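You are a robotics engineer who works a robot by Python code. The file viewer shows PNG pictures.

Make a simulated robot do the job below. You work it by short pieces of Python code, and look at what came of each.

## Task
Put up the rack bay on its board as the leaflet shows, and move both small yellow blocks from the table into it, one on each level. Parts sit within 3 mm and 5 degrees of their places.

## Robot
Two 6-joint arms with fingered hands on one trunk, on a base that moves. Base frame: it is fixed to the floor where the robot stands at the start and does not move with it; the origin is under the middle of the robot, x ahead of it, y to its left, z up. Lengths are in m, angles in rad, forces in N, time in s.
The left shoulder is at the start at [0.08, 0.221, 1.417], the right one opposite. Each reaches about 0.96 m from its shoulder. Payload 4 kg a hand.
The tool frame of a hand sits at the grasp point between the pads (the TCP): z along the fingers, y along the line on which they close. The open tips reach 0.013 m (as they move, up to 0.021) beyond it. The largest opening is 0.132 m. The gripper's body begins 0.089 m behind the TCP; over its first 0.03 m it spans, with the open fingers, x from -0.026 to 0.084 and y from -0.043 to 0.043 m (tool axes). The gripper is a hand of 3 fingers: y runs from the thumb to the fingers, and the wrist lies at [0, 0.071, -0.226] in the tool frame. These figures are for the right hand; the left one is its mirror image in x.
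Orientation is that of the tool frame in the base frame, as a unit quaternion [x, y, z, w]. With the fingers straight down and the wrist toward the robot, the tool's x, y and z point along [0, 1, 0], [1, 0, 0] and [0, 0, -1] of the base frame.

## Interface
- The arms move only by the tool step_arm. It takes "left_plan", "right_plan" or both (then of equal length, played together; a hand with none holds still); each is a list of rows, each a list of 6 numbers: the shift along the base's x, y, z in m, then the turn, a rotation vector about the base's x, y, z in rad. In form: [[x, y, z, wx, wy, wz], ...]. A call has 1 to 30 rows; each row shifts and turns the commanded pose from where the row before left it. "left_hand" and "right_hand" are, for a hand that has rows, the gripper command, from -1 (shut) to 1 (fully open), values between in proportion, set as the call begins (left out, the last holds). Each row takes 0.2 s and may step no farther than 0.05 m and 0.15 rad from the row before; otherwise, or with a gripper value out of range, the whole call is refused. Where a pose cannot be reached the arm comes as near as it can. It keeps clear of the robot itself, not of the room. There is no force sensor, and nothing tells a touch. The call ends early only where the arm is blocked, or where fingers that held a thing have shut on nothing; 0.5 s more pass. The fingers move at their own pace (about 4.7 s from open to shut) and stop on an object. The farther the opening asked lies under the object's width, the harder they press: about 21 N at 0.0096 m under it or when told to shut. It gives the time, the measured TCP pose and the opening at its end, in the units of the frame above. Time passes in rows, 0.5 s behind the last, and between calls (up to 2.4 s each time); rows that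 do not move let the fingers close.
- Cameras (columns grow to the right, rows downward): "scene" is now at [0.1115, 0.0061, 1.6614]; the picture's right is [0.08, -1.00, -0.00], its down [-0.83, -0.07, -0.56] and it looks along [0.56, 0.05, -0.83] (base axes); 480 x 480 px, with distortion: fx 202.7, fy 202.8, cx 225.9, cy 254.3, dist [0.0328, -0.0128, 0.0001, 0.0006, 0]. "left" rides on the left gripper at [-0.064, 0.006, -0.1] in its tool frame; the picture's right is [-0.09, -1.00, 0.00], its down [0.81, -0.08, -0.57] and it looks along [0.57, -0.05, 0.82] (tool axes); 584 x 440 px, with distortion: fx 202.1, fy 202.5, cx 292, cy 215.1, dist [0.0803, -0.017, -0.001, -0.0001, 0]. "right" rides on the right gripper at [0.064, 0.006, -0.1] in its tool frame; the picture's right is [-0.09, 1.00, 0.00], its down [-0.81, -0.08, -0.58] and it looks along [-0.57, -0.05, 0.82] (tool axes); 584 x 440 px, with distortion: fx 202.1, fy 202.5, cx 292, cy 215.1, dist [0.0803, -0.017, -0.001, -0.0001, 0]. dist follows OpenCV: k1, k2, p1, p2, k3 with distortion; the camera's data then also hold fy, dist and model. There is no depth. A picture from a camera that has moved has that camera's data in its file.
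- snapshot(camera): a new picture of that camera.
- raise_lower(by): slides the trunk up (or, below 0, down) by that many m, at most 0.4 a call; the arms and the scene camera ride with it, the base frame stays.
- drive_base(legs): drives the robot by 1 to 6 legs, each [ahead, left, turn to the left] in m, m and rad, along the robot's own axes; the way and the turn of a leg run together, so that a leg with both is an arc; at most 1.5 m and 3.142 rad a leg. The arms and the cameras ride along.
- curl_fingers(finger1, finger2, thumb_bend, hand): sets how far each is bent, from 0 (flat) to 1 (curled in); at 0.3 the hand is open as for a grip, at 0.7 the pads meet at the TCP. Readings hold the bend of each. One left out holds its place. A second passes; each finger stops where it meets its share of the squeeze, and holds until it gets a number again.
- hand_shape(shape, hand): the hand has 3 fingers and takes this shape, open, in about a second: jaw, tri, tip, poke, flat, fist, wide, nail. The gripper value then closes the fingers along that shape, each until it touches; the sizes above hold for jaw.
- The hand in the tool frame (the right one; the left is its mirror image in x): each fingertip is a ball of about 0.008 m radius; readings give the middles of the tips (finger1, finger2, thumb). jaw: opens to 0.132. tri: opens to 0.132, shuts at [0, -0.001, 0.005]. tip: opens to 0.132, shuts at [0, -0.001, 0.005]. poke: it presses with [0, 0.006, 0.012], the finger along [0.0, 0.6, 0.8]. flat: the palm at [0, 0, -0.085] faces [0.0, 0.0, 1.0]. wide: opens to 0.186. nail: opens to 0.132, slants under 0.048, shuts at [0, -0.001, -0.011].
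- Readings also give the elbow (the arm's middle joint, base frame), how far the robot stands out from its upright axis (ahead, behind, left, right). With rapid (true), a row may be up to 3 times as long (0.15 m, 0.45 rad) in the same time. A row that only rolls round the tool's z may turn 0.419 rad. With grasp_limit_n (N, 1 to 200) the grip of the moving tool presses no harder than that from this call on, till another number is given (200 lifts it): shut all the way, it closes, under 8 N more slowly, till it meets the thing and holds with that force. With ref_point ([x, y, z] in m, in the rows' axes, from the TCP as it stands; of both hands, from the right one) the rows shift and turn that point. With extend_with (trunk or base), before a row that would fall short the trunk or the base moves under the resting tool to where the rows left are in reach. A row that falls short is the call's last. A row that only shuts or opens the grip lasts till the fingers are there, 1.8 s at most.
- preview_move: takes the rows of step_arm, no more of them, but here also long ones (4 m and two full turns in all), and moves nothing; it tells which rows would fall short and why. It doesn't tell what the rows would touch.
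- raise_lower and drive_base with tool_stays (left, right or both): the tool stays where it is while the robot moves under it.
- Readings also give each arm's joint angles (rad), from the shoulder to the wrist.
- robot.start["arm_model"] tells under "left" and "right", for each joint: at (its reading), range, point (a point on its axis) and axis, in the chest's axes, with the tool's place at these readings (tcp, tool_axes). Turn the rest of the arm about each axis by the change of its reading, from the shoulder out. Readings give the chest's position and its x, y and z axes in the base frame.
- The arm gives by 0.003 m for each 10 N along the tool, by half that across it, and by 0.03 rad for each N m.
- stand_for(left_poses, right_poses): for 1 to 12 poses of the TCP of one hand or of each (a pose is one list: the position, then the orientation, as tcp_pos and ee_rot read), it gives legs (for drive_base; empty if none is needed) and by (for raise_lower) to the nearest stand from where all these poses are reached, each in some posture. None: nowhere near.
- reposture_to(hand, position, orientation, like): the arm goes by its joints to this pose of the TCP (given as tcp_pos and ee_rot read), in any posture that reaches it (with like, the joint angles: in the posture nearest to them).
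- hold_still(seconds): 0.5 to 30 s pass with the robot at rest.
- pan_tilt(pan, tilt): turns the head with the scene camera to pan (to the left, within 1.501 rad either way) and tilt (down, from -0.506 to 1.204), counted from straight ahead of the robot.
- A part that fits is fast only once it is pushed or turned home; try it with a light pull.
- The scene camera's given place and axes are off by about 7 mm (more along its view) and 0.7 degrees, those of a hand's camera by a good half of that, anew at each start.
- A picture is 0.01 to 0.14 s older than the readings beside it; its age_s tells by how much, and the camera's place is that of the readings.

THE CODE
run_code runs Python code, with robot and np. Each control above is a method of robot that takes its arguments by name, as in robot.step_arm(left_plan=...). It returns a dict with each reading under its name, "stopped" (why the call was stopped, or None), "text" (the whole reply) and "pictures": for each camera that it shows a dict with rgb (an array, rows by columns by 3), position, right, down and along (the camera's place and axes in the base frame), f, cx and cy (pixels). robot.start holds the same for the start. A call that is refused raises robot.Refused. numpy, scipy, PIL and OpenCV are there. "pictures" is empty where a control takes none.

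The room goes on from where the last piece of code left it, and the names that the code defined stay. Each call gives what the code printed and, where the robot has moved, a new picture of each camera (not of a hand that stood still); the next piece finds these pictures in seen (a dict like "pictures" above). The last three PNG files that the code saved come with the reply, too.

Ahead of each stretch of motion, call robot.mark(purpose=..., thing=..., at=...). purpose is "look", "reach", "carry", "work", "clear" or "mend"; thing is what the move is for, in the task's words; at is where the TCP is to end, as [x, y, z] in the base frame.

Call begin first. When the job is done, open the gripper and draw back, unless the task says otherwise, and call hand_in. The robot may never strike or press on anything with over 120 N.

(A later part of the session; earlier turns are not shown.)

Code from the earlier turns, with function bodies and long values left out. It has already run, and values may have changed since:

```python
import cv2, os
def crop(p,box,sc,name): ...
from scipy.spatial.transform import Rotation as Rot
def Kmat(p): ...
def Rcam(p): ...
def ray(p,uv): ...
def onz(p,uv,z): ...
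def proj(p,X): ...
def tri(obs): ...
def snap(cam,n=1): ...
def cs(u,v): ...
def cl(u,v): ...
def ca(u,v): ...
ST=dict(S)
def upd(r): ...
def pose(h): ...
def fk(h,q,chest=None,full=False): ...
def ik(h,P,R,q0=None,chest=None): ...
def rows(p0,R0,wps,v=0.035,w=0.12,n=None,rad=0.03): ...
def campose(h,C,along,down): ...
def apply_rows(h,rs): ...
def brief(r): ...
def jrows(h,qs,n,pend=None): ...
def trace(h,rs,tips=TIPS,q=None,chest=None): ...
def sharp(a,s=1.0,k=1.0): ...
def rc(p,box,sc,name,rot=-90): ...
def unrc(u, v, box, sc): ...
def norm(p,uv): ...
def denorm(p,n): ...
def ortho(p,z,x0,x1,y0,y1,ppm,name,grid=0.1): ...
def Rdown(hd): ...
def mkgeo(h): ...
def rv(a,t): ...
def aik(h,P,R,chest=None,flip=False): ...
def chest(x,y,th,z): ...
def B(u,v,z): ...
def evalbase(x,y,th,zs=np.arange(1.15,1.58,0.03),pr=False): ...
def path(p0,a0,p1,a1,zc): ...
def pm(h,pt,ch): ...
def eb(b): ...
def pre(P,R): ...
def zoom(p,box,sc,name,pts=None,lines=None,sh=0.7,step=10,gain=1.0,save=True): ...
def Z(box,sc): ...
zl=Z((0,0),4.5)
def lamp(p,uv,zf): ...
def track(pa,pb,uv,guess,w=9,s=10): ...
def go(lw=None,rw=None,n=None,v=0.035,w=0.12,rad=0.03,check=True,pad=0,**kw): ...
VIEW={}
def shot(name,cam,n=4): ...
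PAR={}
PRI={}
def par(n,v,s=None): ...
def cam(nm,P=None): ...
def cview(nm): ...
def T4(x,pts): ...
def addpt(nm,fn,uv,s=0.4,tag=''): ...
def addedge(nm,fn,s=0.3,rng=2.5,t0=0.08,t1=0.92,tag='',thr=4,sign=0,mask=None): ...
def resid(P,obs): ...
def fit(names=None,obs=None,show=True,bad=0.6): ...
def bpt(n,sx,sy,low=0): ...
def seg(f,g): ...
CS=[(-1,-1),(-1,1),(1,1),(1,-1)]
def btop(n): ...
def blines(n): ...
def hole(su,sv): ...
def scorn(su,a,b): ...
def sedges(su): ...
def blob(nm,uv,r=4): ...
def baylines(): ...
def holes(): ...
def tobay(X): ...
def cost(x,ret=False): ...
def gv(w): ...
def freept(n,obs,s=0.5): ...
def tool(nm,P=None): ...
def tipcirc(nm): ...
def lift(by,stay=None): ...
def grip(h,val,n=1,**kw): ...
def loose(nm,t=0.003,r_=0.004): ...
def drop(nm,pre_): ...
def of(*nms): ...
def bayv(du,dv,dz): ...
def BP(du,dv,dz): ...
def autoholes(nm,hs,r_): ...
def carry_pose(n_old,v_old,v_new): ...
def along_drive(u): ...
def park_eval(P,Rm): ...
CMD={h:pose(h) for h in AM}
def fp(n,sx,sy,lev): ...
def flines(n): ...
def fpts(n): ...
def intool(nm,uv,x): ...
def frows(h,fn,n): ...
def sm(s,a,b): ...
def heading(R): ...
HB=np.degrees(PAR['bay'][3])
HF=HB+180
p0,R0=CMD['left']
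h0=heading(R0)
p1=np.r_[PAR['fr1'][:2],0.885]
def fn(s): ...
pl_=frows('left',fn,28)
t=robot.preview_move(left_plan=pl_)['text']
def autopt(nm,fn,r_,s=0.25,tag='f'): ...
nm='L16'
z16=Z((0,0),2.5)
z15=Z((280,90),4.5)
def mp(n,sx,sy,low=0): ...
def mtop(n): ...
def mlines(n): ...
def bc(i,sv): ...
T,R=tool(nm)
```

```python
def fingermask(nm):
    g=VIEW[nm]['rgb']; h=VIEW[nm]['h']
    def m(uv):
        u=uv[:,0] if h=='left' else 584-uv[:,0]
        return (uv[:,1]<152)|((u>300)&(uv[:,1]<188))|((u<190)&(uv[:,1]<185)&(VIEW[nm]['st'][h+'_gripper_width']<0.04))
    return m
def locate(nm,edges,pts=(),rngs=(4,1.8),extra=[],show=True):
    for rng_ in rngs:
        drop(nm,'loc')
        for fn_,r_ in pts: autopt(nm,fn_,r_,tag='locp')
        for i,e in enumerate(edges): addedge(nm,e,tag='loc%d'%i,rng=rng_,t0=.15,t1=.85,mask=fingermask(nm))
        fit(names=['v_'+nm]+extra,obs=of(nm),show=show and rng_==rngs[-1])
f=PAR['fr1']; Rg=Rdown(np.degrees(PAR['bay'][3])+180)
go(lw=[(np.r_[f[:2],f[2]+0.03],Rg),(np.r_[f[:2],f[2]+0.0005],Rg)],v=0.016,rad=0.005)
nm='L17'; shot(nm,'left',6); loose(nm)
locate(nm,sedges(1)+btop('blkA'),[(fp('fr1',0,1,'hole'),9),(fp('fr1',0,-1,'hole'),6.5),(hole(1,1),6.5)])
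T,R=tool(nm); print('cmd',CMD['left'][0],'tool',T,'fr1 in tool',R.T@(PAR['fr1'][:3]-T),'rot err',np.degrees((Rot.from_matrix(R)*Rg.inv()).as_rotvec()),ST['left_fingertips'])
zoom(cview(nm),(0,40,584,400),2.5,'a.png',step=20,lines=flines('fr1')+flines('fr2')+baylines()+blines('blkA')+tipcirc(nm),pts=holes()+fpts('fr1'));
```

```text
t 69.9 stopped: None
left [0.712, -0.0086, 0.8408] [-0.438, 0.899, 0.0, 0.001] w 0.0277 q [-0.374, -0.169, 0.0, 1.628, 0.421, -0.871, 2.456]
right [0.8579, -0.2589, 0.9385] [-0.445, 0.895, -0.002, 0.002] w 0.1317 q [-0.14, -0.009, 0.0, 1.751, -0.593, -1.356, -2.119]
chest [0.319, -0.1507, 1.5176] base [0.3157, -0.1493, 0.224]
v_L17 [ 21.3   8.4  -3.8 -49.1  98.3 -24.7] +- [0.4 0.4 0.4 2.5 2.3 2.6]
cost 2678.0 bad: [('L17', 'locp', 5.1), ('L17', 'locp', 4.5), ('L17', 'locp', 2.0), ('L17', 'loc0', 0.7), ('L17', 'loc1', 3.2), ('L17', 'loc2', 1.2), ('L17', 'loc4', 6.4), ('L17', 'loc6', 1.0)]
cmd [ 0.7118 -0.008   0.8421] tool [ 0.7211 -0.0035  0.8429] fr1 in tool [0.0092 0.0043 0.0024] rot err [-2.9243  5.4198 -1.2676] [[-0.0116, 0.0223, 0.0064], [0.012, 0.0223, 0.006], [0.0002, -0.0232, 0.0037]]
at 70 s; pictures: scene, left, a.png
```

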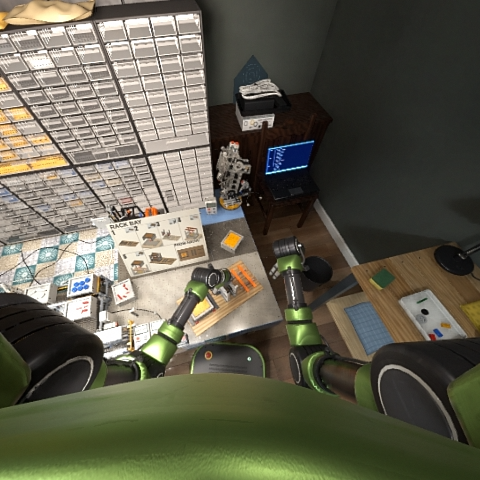

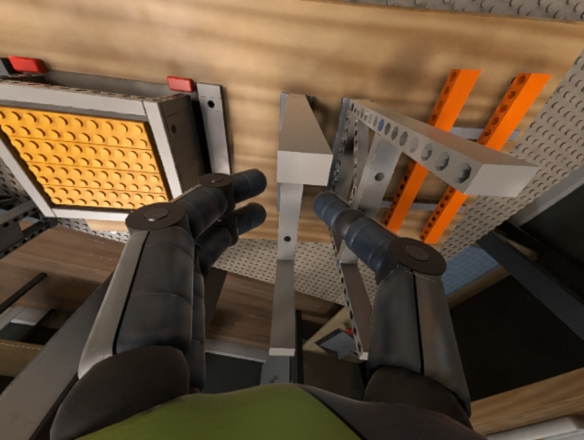

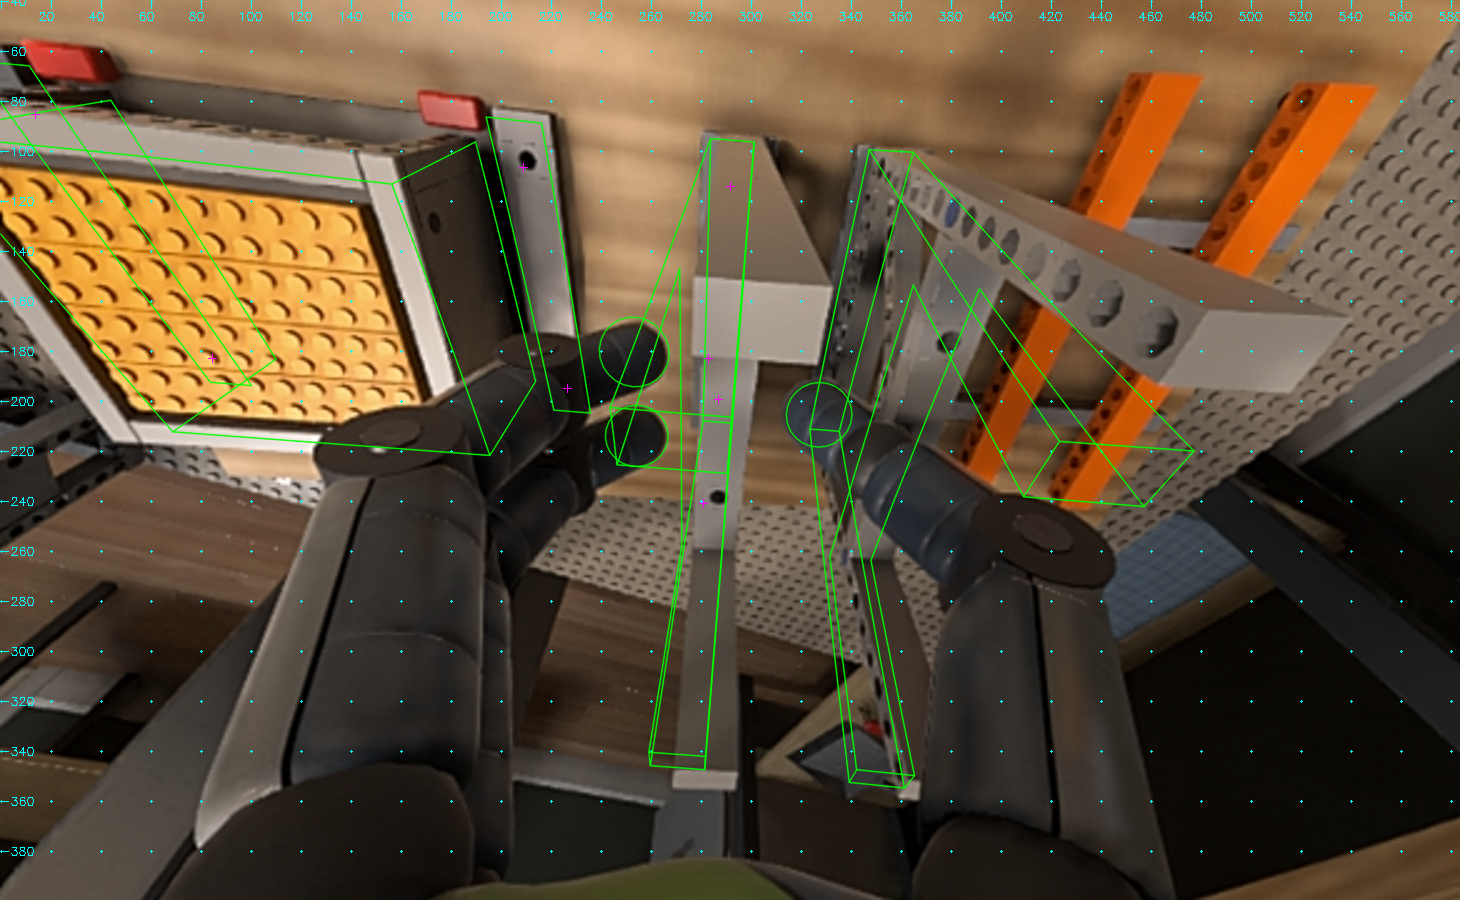

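```python
nm='L17'; drop(nm,''); PAR['v_'+nm]=np.zeros(6); z17=Z((0,40),2.5)
for k,uv in [((-1,1,'top'),(694,277)),((1,1,'top'),(832,288)),((1,1,'topi'),(818,364)),((-1,1,'topi'),(692,356)),((-1,-1,'topi'),(675,771)),((1,-1,'topi'),(737,773)),((-1,-1,'top'),(673,787)),((1,-1,'top'),(735,789))]: addpt(nm,fp('fr1',*k),z17(*uv),1.0,'c')
for k,uv in [((-1,1,'top'),(1205,310)),((1,1,'top'),(1349,317)),((1,1,'topi'),(1293,391)),((-1,1,'topi'),(1162,385))]: addpt(nm,fp('fr2',*k),z17(*uv),1.0,'c')
addpt(nm,hole(1,1),blob(nm,z17(527,159),6.5),0.3,'c'); addpt(nm,fp('fr1',0,-1,'hole'),blob(nm,z17(718,497),6),0.3,'c')
fit(names=['v_'+nm],obs=of(nm))
locate(nm,sedges(1)+btop('blkA'),rngs=(2,))
T,R=tool(nm); print('cmd',CMD['left'][0],'tool',T,'fr1 in tool',R.T@(PAR['fr1'][:3]-T),'rot err',np.degrees((Rot.from_matrix(R)*Rg.inv()).as_rotvec()),ST['left_fingertips'])
zoom(cview(nm),(170,70,410,370),4,'a.png',step=20,lines=flines('fr1')+flines('fr2')+baylines()+blines('blkA')+tipcirc(nm),pts=holes()+fpts('fr1'),gain=1.3);
```

```text
v_L17 [ 1.6  0.8  0.3 -0.   0.3 -4.6] +- [0.2 0.1 0.1 1.4 1.5 1.7]
cost 35.8 bad: [('L17', 'c', 0.9), ('L17', 'c', 1.2), ('L17', 'c', 0.9), ('L17', 'c', 0.6), ('L17', 'c', 0.6), ('L17', 'c', 1.2), ('L17', 'c', 1.4), ('L17', 'c', 2.0), ('L17', 'c', 2.1)]
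v_L17 [ 1.6  0.7  0.3  2.1 -0.  -4.2] +- [0.1 0.1 0.1 1.  0.8 1. ]
cost 65.9 bad: [('L17', 'c', 1.0), ('L17', 'c', 1.2), ('L17', 'c', 0.9), ('L17', 'c', 0.7), ('L17', 'c', 0.7), ('L17', 'c', 1.1), ('L17', 'c', 1.4), ('L17', 'c', 2.0), ('L17', 'c', 2.2), ('L17', 'loc5', 0.7)]
cmd [ 0.7118 -0.008   0.8421] tool [ 0.712  -0.0071  0.8402] fr1 in tool [ 0.0008 -0.0004 -0.0014] rot err [ 0.0066 -0.2189 -0.1049] [[-0.0116, 0.0223, 0.0064], [0.012, 0.0223, 0.006], [0.0002, -0.0232, 0.0037]]
at 70 s; pictures: a.png
```

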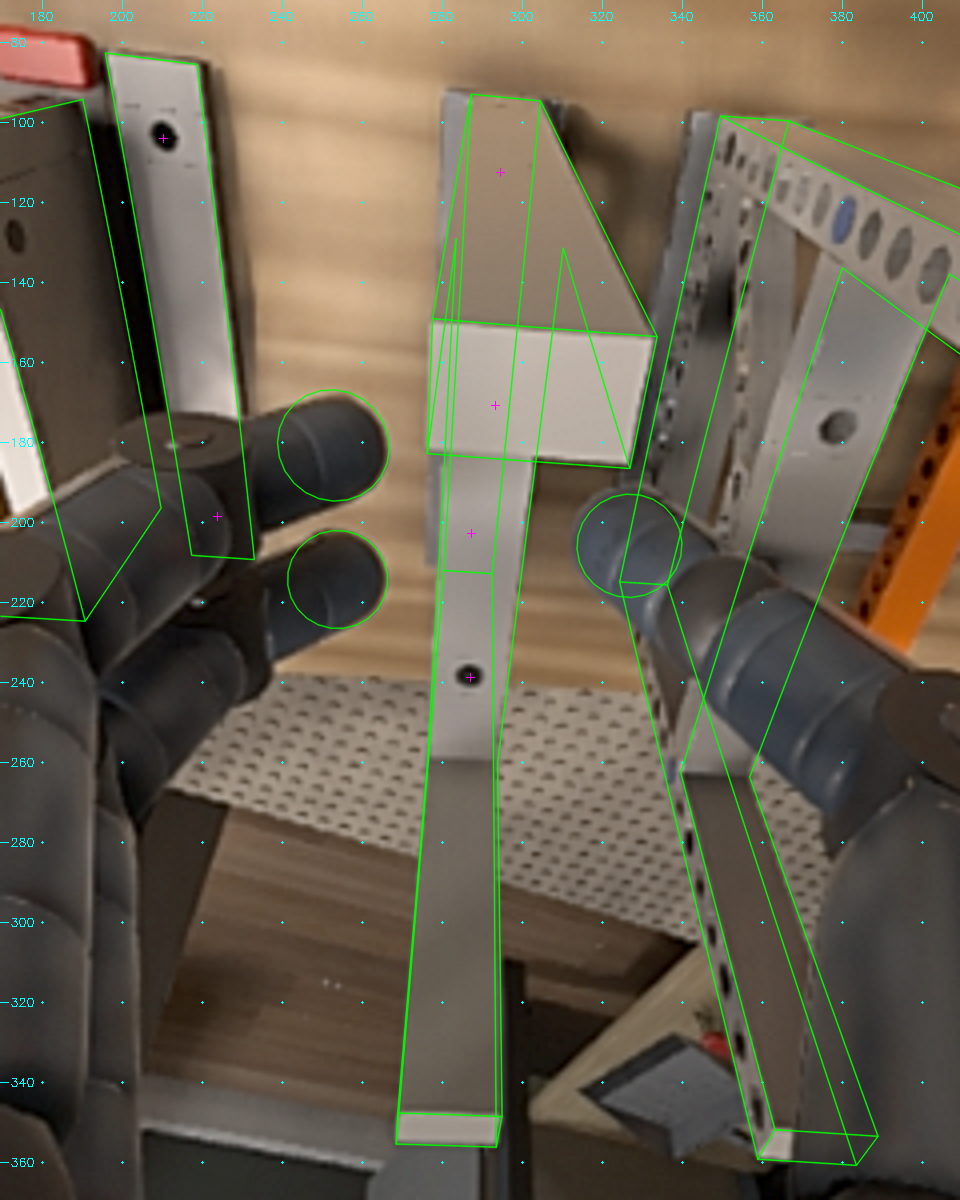

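```python
p0,R0=CMD['left']
r=go(lw=[(p0+[0,0,0.0013],R0)],check=False,pad=5,left_hand=-1); print(r['left_fingertips'],r['left_bend'])
def fedges(n,near=1):
    far=-near; E=[]
    for sx in (-1,1):
        E+=[(seg(fp(n,sx,near,'top'),fp(n,sx,near,'bot')),.02,.35),(seg(fp(n,sx,near,'top'),fp(n,sx,near,'bot')),.35,.95),(seg(fp(n,sx,near,'top'),fp(n,sx,near,'topi')),.15,.85),(seg(fp(n,sx,far,'topi'),fp(n,sx,far,'rung')),.05,.9),(seg(fp(n,sx,far,'rung'),fp(n,sx,near,'rung')),.02,.22)]
    E+=[(seg(fp(n,-1,near,l),fp(n,1,near,l)),.15,.85) for l in ('top','topi','bot')]+[(seg(fp(n,-1,far,l),fp(n,1,far,l)),.15,.85) for l in ('top','topi','rung')]
    return E
def locframe(nm,n,rngs=(6,3,1.8),near=1,show=True):
    for rng_ in rngs:
        drop(nm,'fr')
        for i,(e,a,b_) in enumerate(fedges(n,near)): addedge(nm,e,tag='fr%d'%i,rng=rng_,t0=a,t1=b_)
        autopt(nm,fp(n,0,-near,'hole'),6,tag='frh')
        fit(names=[n],obs=[o for o in of(nm) if o[5].startswith('fr')],show=show and rng_==rngs[-1])
def frep(nm,n):
    T,R=tool(nm); print(n,'rel bay',tobay(PAR[n][:3]),'yaw %.2f'%np.degrees(PAR[n][3]-PAR['bay'][3]),'tilt',np.degrees(PAR[n][4:]),'in tool',R.T@(PAR[n][:3]-T)*1000,'foot in tool',R.T@(T4(PAR[n],[[0,0,-0.072]])[0]-T)*1000)
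    print('pin roots',tobay([fp(n,0,s,'pin')(PAR) for s in (-1,1)]),'tool rel bay',tobay(T),'cmd rel bay',tobay(CMD['left'][0]))
nm='L18'; shot(nm,'left',6); loose(nm); PAR['v_'+nm]=PAR['v_L17'].copy()
locate(nm,sedges(1)+btop('blkA')+[mtop('bm2')[2],mtop('bm1')[2],seg(fp('fr2',1,1,'top'),fp('fr2',1,1,'bot')),seg(fp('fr2',1,1,'topi'),fp('fr2',-1,1,'topi'))],[(hole(1,1),6.5)],rngs=(3,1.8))
par('f18',np.r_[PAR['fr1'],0,0]); locframe(nm,'f18'); frep(nm,'f18')
zoom(cview(nm),(170,70,410,370),4,'a.png',step=20,lines=flines('f18')+baylines()+blines('blkA')+tipcirc(nm),pts=holes()+fpts('f18'),gain=1.3);
```

```text
t 72.2 stopped: None
left [0.7122, -0.0097, 0.8426] [-0.438, 0.899, 0.001, 0.0] w 0.0079 q [-0.375, -0.164, 0.0, 1.628, 0.417, -0.876, 2.461]
right [0.8579, -0.2588, 0.9385] [-0.445, 0.895, -0.002, 0.002] w 0.1317 q [-0.14, -0.009, 0.0, 1.751, -0.593, -1.356, -2.119]
chest [0.3189, -0.1505, 1.5176] base [0.3157, -0.1493, 0.224]
[[-0.012, 0.0107, 0.0053], [0.013, 0.0115, 0.0052], [-0.0002, -0.013, 0.0019]] [0.68, 0.68, 0.67]
v_L18 [ 1.5 -0.6 -1.8  2.7  3.  -3. ] +- [0.2 0.2 0.4 1.6 1.5 0.4]
cost 20.7 bad: []
f18 [ 713.1   -8.7  841.4 -641.    -3.8   -8.8] +- [0.  0.1 0.1 0.9 0.6 0.9]
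cost 132.6 bad: [('L18', 'fr0', 0.8), ('L18', 'fr3', 0.7), ('L18', 'fr6', 0.7), ('L18', 'fr8', 0.8), ('L18', 'fr11', 1.4)]
f18 rel bay [131.6023   0.4304  71.3984] yaw 1.32 tilt [-0.2186 -0.5066] in tool [ 1.2817 -0.2702 -0.9228] foot in tool [ 1.657  -1.2306 71.0698]
pin roots [[133.1675 -39.971   -0.445 ]
 [131.3225  40.3118  -0.7514]] tool rel bay [131.3297   1.7139  70.4789] cmd rel bay [130.1153   0.192   73.4101]
at 72 s; pictures: scene, left, a.png
```

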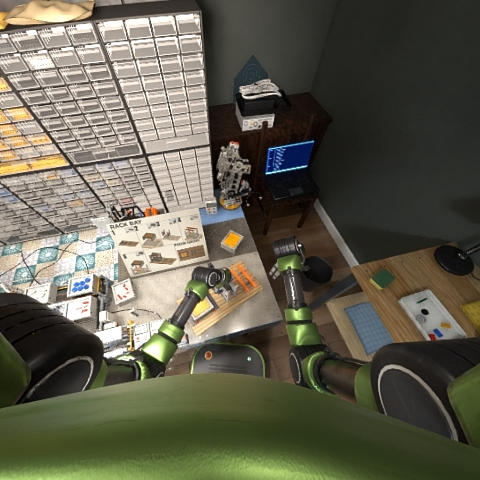

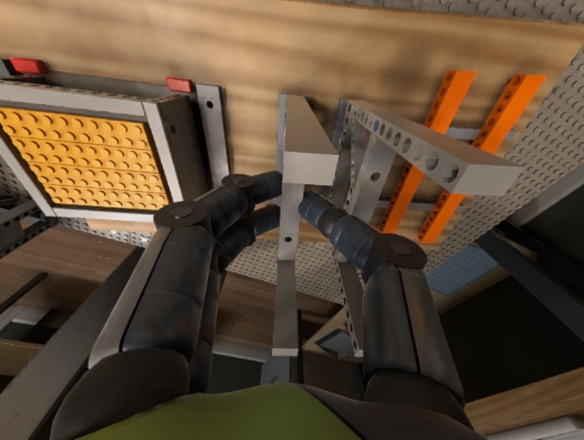

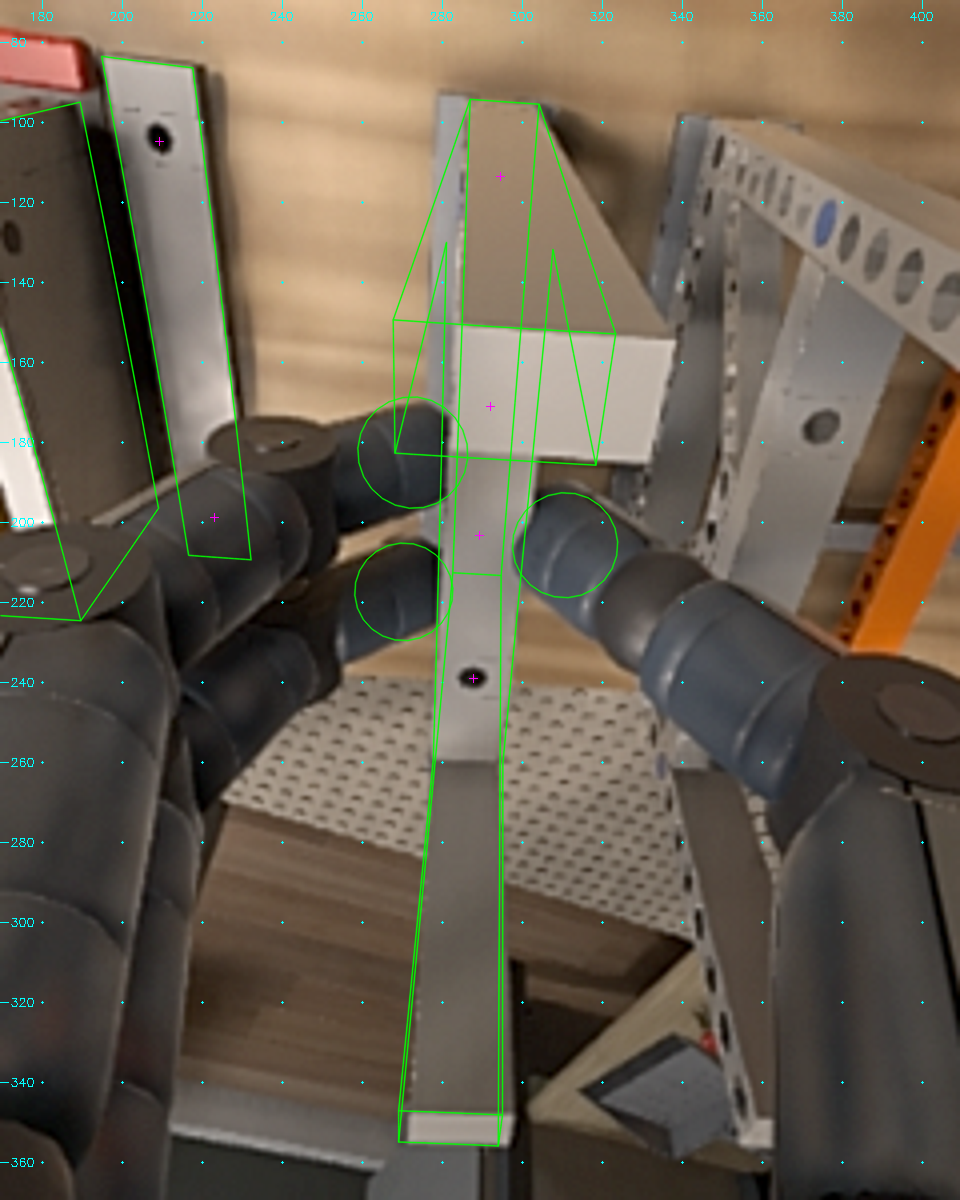

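```python
def fastproj(C,R,p,X):
    c=(X-C)@R; n_=c[...,:2]/c[...,2:]; r2=(n_**2).sum(-1,keepdims=True); k=p['dist']; x,y=n_[...,:1],n_[...,1:]
    d=n_*(1+k[0]*r2+k[1]*r2**2)+np.concatenate([2*k[2]*x*y+k[3]*(r2+2*x*x),k[2]*(r2+2*y*y)+2*k[3]*x*y],-1)
    return d*[p['f'],p['fy']]+[p['cx'],p['cy']]
def search(nm,n,E,sig,iters=14,N=500,seed=0):
    p=VIEW[nm]; C,R=cam(nm); x0=PAR[n].copy(); P=dict(PAR); P[n]=np.zeros(len(x0))
    X=np.array([np.linspace(*(lambda s:(s[0]+(s[1]-s[0])*a,s[0]+(s[1]-s[0])*b))(e(P)),8) for e,a,b in E]); sh=X.shape
    uv=fastproj(C,R,p,T4(x0,X.reshape(-1,3))).reshape(sh[0],8,2); tg=np.gradient(uv,axis=1); tg/=np.linalg.norm(tg,axis=2,keepdims=True); nr=np.stack([-tg[...,1],tg[...,0]],-1).reshape(-1,2)
    rg_=np.random.default_rng(seed); S_=np.array(sig); pop=x0+rg_.normal(size=(4*N,len(x0)))*S_
    for it in range(iters):
        s=2.0 if it<4 else 1.2 if it<9 else 0.7; g=cv2.GaussianBlur(p['rgb'].astype(np.float32),(0,0),s); gx=cv2.Sobel(g,-1,1,0)/8; gy=cv2.Sobel(g,-1,0,1)/8
        uv=fastproj(C,R,p,np.array([T4(x,X.reshape(-1,3)) for x in pop])).astype(np.float32)
        G=np.linalg.norm(cv2.remap(gx,uv[...,0],uv[...,1],1)*nr[:,:1]+cv2.remap(gy,uv[...,0],uv[...,1],1)*nr[:,1:],axis=2)
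        sc_=np.sqrt(np.minimum(G*np.hypot(s,.8),40)).mean(1)-0.01*(((pop-x0)/S_)**2).sum(1)
        o=np.argsort(-sc_); el=pop[o[:25]]; best=el[0]
        pop=np.vstack([el,el[rg_.integers(0,25,N)]+rg_.multivariate_normal(np.zeros(len(x0)),np.cov(el.T)*0.4+np.diag((0.02*S_)**2),N)])
    PAR[n]=best.copy(); PRI[n]=(best.copy(),PRI[n][1]); return sc_[o[0]]
FS=[.002,.002,.001,.02,.01,.025]
par('f18',np.r_[PAR['fr1'],0,0]); print(search(nm,'f18',fedges('f18'),FS)); locframe(nm,'f18',rngs=(2,)); frep(nm,'f18')
zoom(cview(nm),(170,70,410,370),4,'a.png',step=20,lines=flines('f18')+baylines()+blines('blkA')+tipcirc(nm),pts=holes()+fpts('f18'),gain=1.3);
```

```text
5.061085861250345
f18 [ 713.5   -9.   841.3 -663.1   -3.9   25.5] +- [0.  0.1 0.1 0.7 0.6 0.9]
cost 93.1 bad: [('L18', 'fr0', 0.7), ('L18', 'fr11', 1.6)]
f18 rel bay [132.0895   0.3835  71.3507] yaw 0.05 tilt [-0.2214  1.4623] in tool [ 1.328  -0.7577 -0.8773] foot in tool [ 1.7263  0.7618 71.1056]
pin roots [[130.2885 -40.0483  -0.4702]
 [130.2162  40.2557  -0.7805]] tool rel bay [131.3297   1.7139  70.4789] cmd rel bay [130.1153   0.192   73.4101]
at 72 s; pictures: a.png
```

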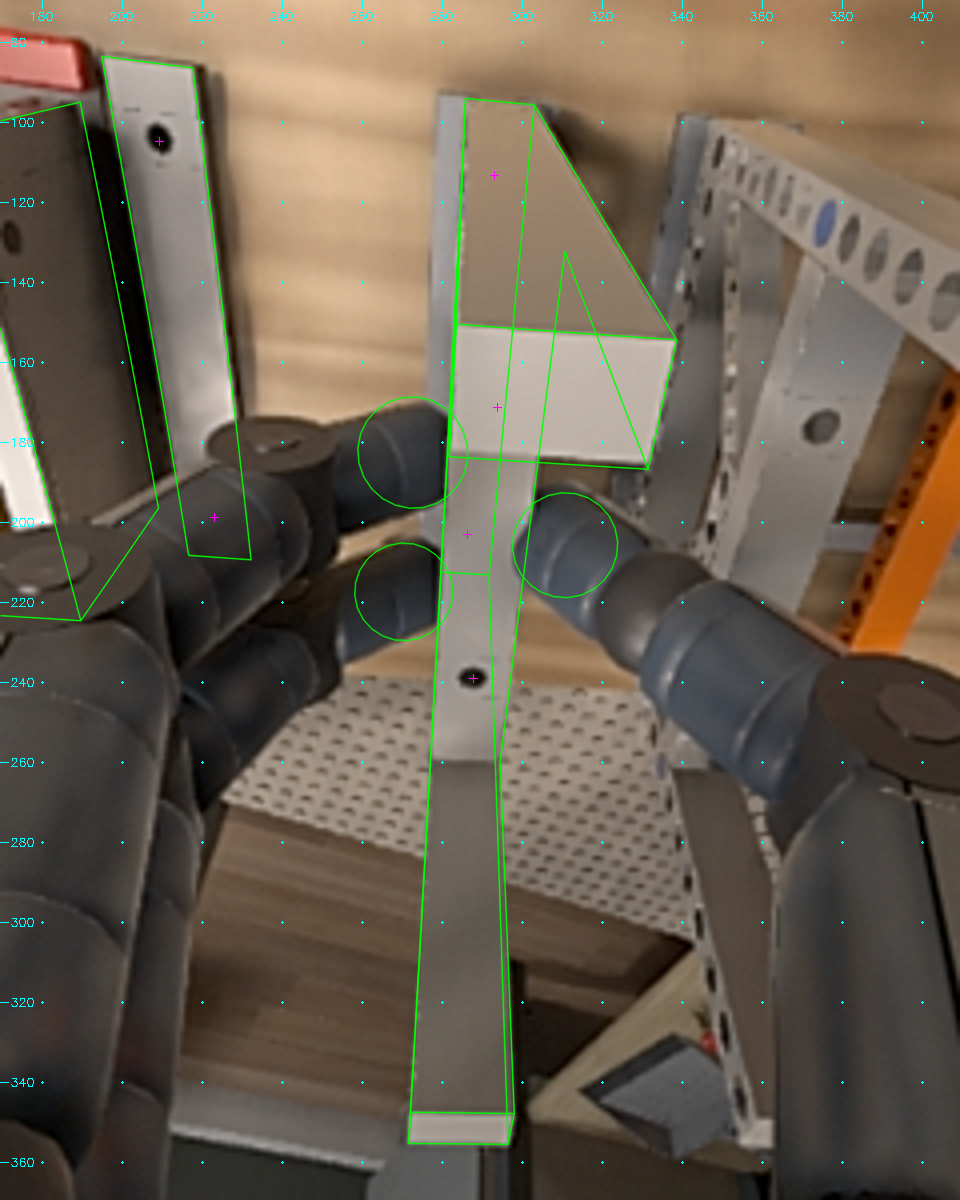

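```python
robot.mark(purpose='carry',thing='side frame (first)',at=BP(-68,0,72).tolist())
p0,R0=CMD['left']
r=go(lw=[(p0+[0,0,0.025],R0),(p0+bayv(-12,0,58),R0)],v=0.013,rad=0.01); print(r['left_fingertips'])
nm='L19'; shot(nm,'left',6); loose(nm); PAR['v_'+nm]=PAR['v_L18'].copy(); shot('R19','right',8); loose('R19'); PAR['v_R19']=PAR['v_R15'].copy()
locate(nm,sedges(1)+btop('blkA')+[mtop('bm2')[2],mtop('bm1')[2]],[(hole(1,1),5.5)],rngs=(3,1.8))
par('f19',carry_pose('f18','L18',nm)); print(search(nm,'f19',fedges('f19'),np.array(FS)*[1,1,1,1,1,2])); locframe(nm,'f19',rngs=(2,)); frep(nm,'f19')
zoom(cview(nm),(170,70,410,370),4,'a.png',step=20,lines=flines('f19')+baylines()+blines('blkA')+tipcirc(nm),pts=holes()+fpts('f19'),gain=1.3)
zoom(cview('R19'),(470,130,584,250),9,'b.png',gain=1.5,pts=fpts('f19'));
```

```text
t 73.8 stopped: None
left [0.7031, -0.0019, 0.9002] [-0.438, 0.899, 0.0, 0.001] w 0.0079 q [-0.354, -0.213, 0.0, 1.843, 0.386, -1.033, 2.517]
right [0.8579, -0.2589, 0.9384] [-0.445, 0.895, -0.002, 0.002] w 0.1317 q [-0.14, -0.009, 0.0, 1.751, -0.593, -1.356, -2.119]
chest [0.319, -0.1506, 1.5176] base [0.3157, -0.1493, 0.224]
[[-0.012, 0.0107, 0.0053], [0.013, 0.0115, 0.0052], [-0.0002, -0.013, 0.0019]]
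v_L19 [ 0.9 -1.1 -1.5  2.6 -0.7 -3. ] +- [0.5 0.6 0.5 2.7 2.7 0.6]
cost 19.1 bad: []
4.868810645090032
f19 [ 703.9   -2.2  900.4 -666.4    0.1  -40.5] +- [0.  0.  0.1 0.7 0.6 0.8]
cost 94.6 bad: [('L19', 'fr9', 0.9), ('L19', 'fr11', 1.6)]
f19 rel bay [120.3122  -0.2049 130.466 ] yaw -0.14 tilt [ 0.0057 -2.3223] in tool [ 1.4836 -0.4701 -0.7949] foot in tool [ 1.7774 -3.2821 71.1495]
pin roots [[123.1326 -40.357   58.5212]
 [123.3269  39.9474  58.5292]] tool rel bay [119.8463   1.283  129.6766] cmd rel bay [118.1153   0.192  131.4101]
at 74 s; pictures: scene, left, a.png, b.png
```

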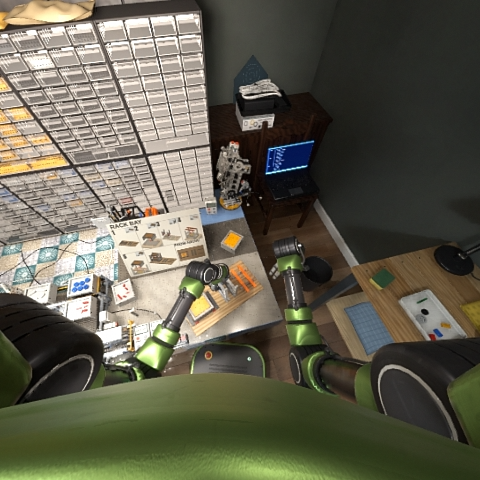

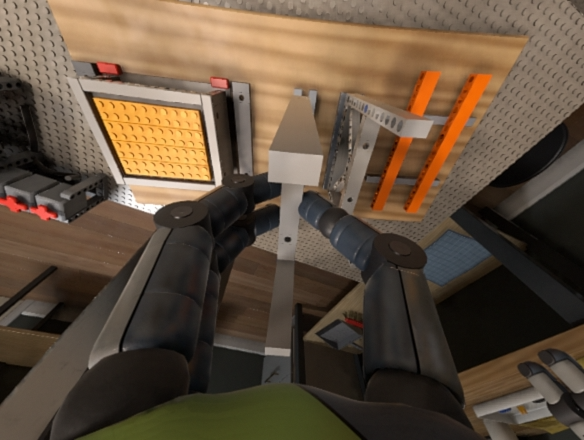

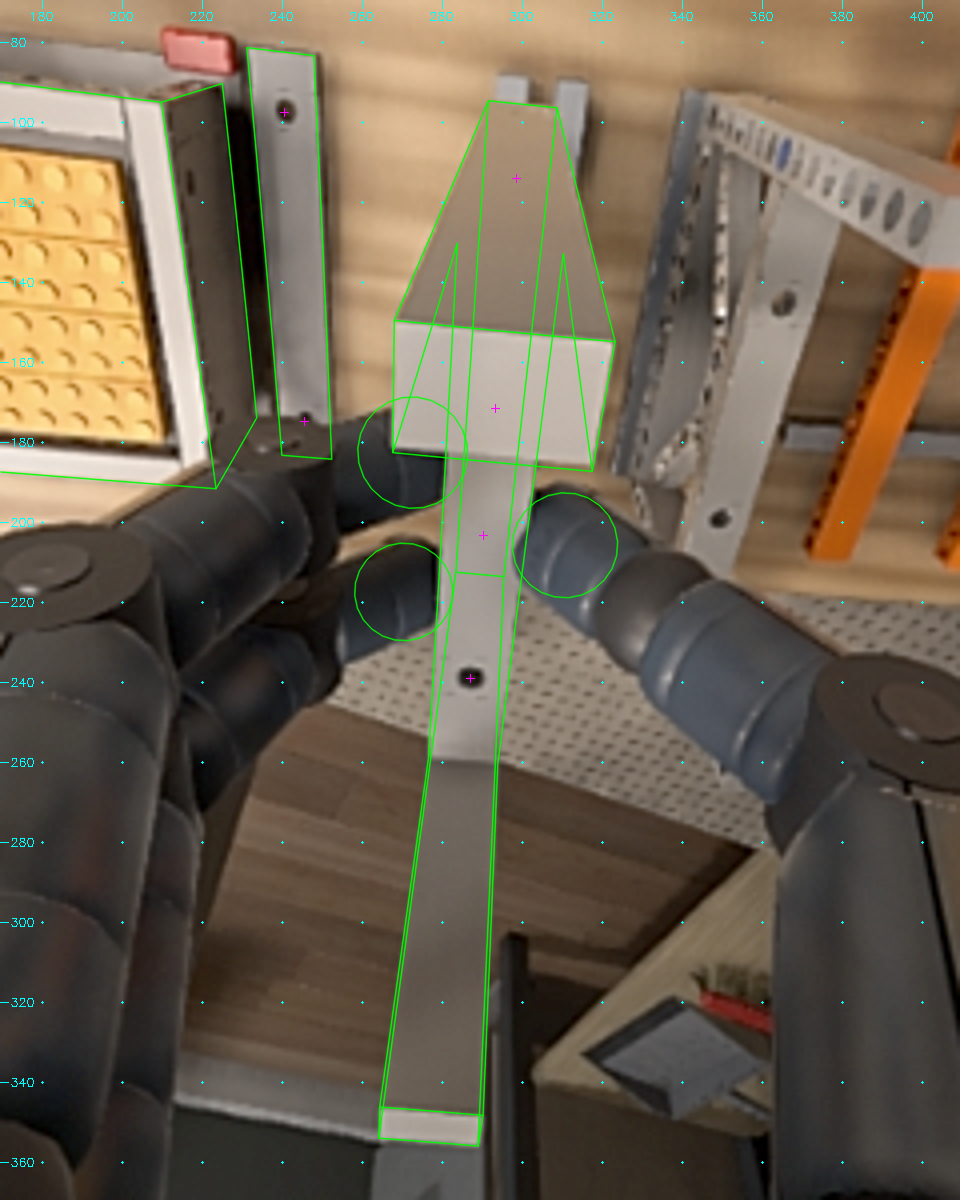

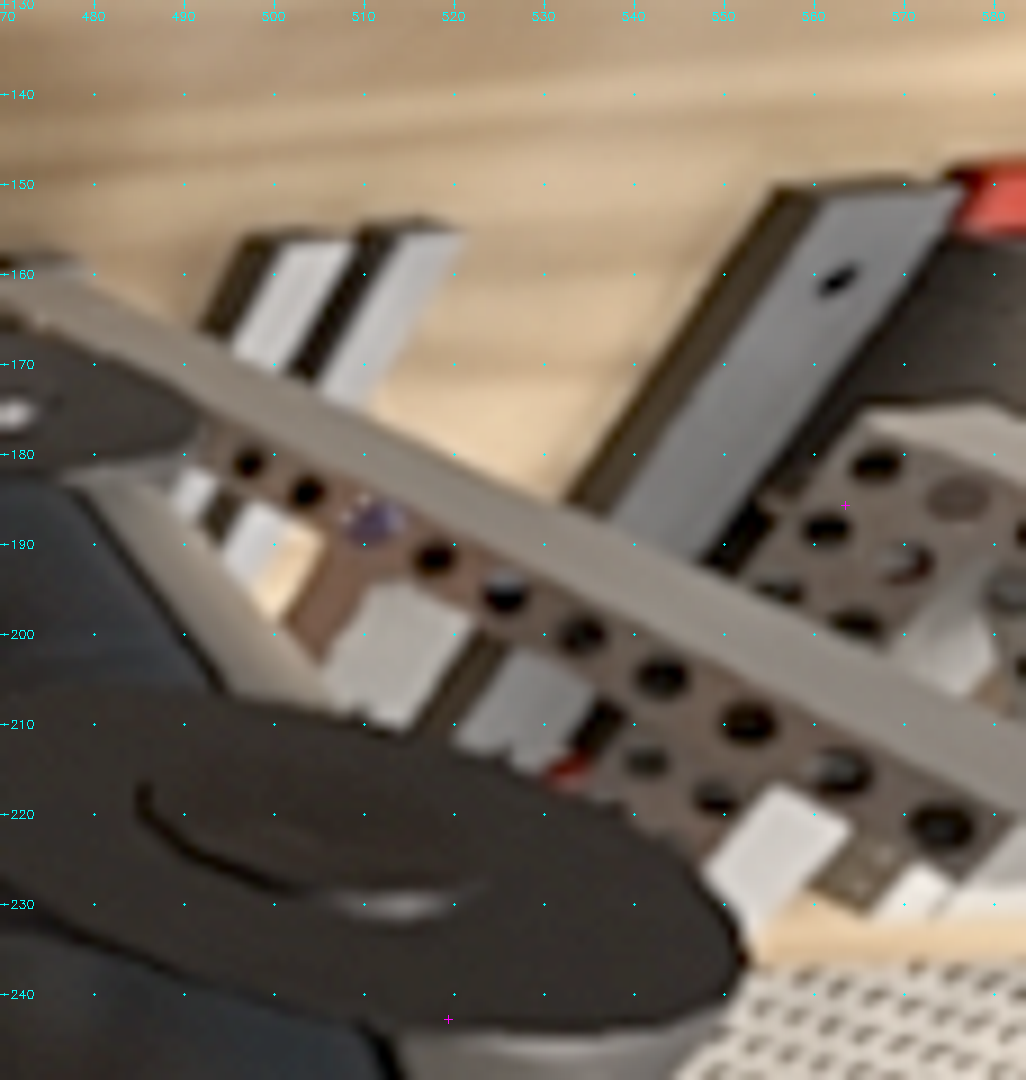

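```python
def objR(x): return Rot.from_matrix((T4(x,np.eye(3))-x[:3]).T)
def aim(h,nm,n,target,yaw,local=(0,0,0),tilt=(0,0)):
    """commanded pose that brings the object's local point to target, upright, at yaw"""
    x=PAR[n]; D=objR(np.r_[0,0,0,yaw,tilt])*objR(x).inv(); T,_=tool(nm); X=T4(x,[local])[0]
    return CMD[h][0]+(np.array(target)+D.apply(T-X)-T), D*CMD[h][1]
Pt,Rt=aim('left','L19','f19',BP(-68.5,0,20),PAR['bay'][3],(0,0,-0.072))
r=go(lw=[(Pt+[0,0,0.042],Rt),(Pt,Rt)],v=0.022,rad=0.012); print(r['left_fingertips'])
nm='L20'; shot(nm,'left',6); loose(nm); PAR['v_'+nm]=PAR['v_L19'].copy()
locate(nm,btop('blkA')+[sedges(-1)[1],seg(bc(0,1),bc(1,1)),seg(bc(0,1),bc(0,-1))],rngs=(4,1.8))
par('f20',carry_pose('f19','L19',nm)); print(search(nm,'f20',fedges('f20'),FS)); locframe(nm,'f20',rngs=(2,)); frep(nm,'f20')
zoom(cview(nm),(220,0,584,370),3.6,'a.png',step=20,lines=flines('f20')+baylines()+blines('blkA')+flines('fr2'),pts=holes()+fpts('f20'),gain=1.3)
zoom(cview(nm),(260,70,350,160),11,'b.png',gain=1.3);
```

```text
t 76.6 stopped: None
left [0.5569, 0.1198, 0.8608] [-0.438, 0.899, 0.017, -0.01] w 0.0079 q [0.215, -0.532, 0.0, 1.96, 0.634, -1.171, 1.868]
right [0.858, -0.2587, 0.9384] [-0.445, 0.895, -0.002, 0.002] w 0.1317 q [-0.14, -0.007, 0.0, 1.749, -0.593, -1.356, -2.119]
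chest [0.3184, -0.1505, 1.5176] base [0.3157, -0.1493, 0.224]
[[-0.012, 0.0107, 0.0053], [0.013, 0.0115, 0.0052], [-0.0002, -0.013, 0.0019]]
v_L20 [ 0.7 -1.6 -2.3 -3.4 -1.3  0.3] +- [0.5 0.5 0.3 2.7 2.6 1.2]
cost 61.1 bad: [('L20', 'loc0', 1.3), ('L20', 'loc1', 1.0)]
4.936496072500631
f20 [ 555.8  116.5  859.6 -663.5   -2.9   -2.9] +- [0.  0.1 0.1 0.7 0.6 1.1]
cost 131.5 bad: [('L20', 'fr0', 0.9), ('L20', 'fr1', 1.5), ('L20', 'fr2', 0.8), ('L20', 'fr11', 1.5)]
f20 rel bay [-69.4322   2.0288  89.6208] yaw 0.03 tilt [-0.1661 -0.1642] in tool [ 1.3492 -0.3725 -0.9323] foot in tool [ 1.5316 -3.226  71.0109]
pin roots [[-69.2071 -38.332   17.7379]
 [-69.2443  41.9723  17.505 ]] tool rel bay [-69.8396   3.3774  88.7023] cmd rel bay [-70.7321   0.3957  92.9636]
at 77 s; pictures: scene, left, a.png, b.png
```

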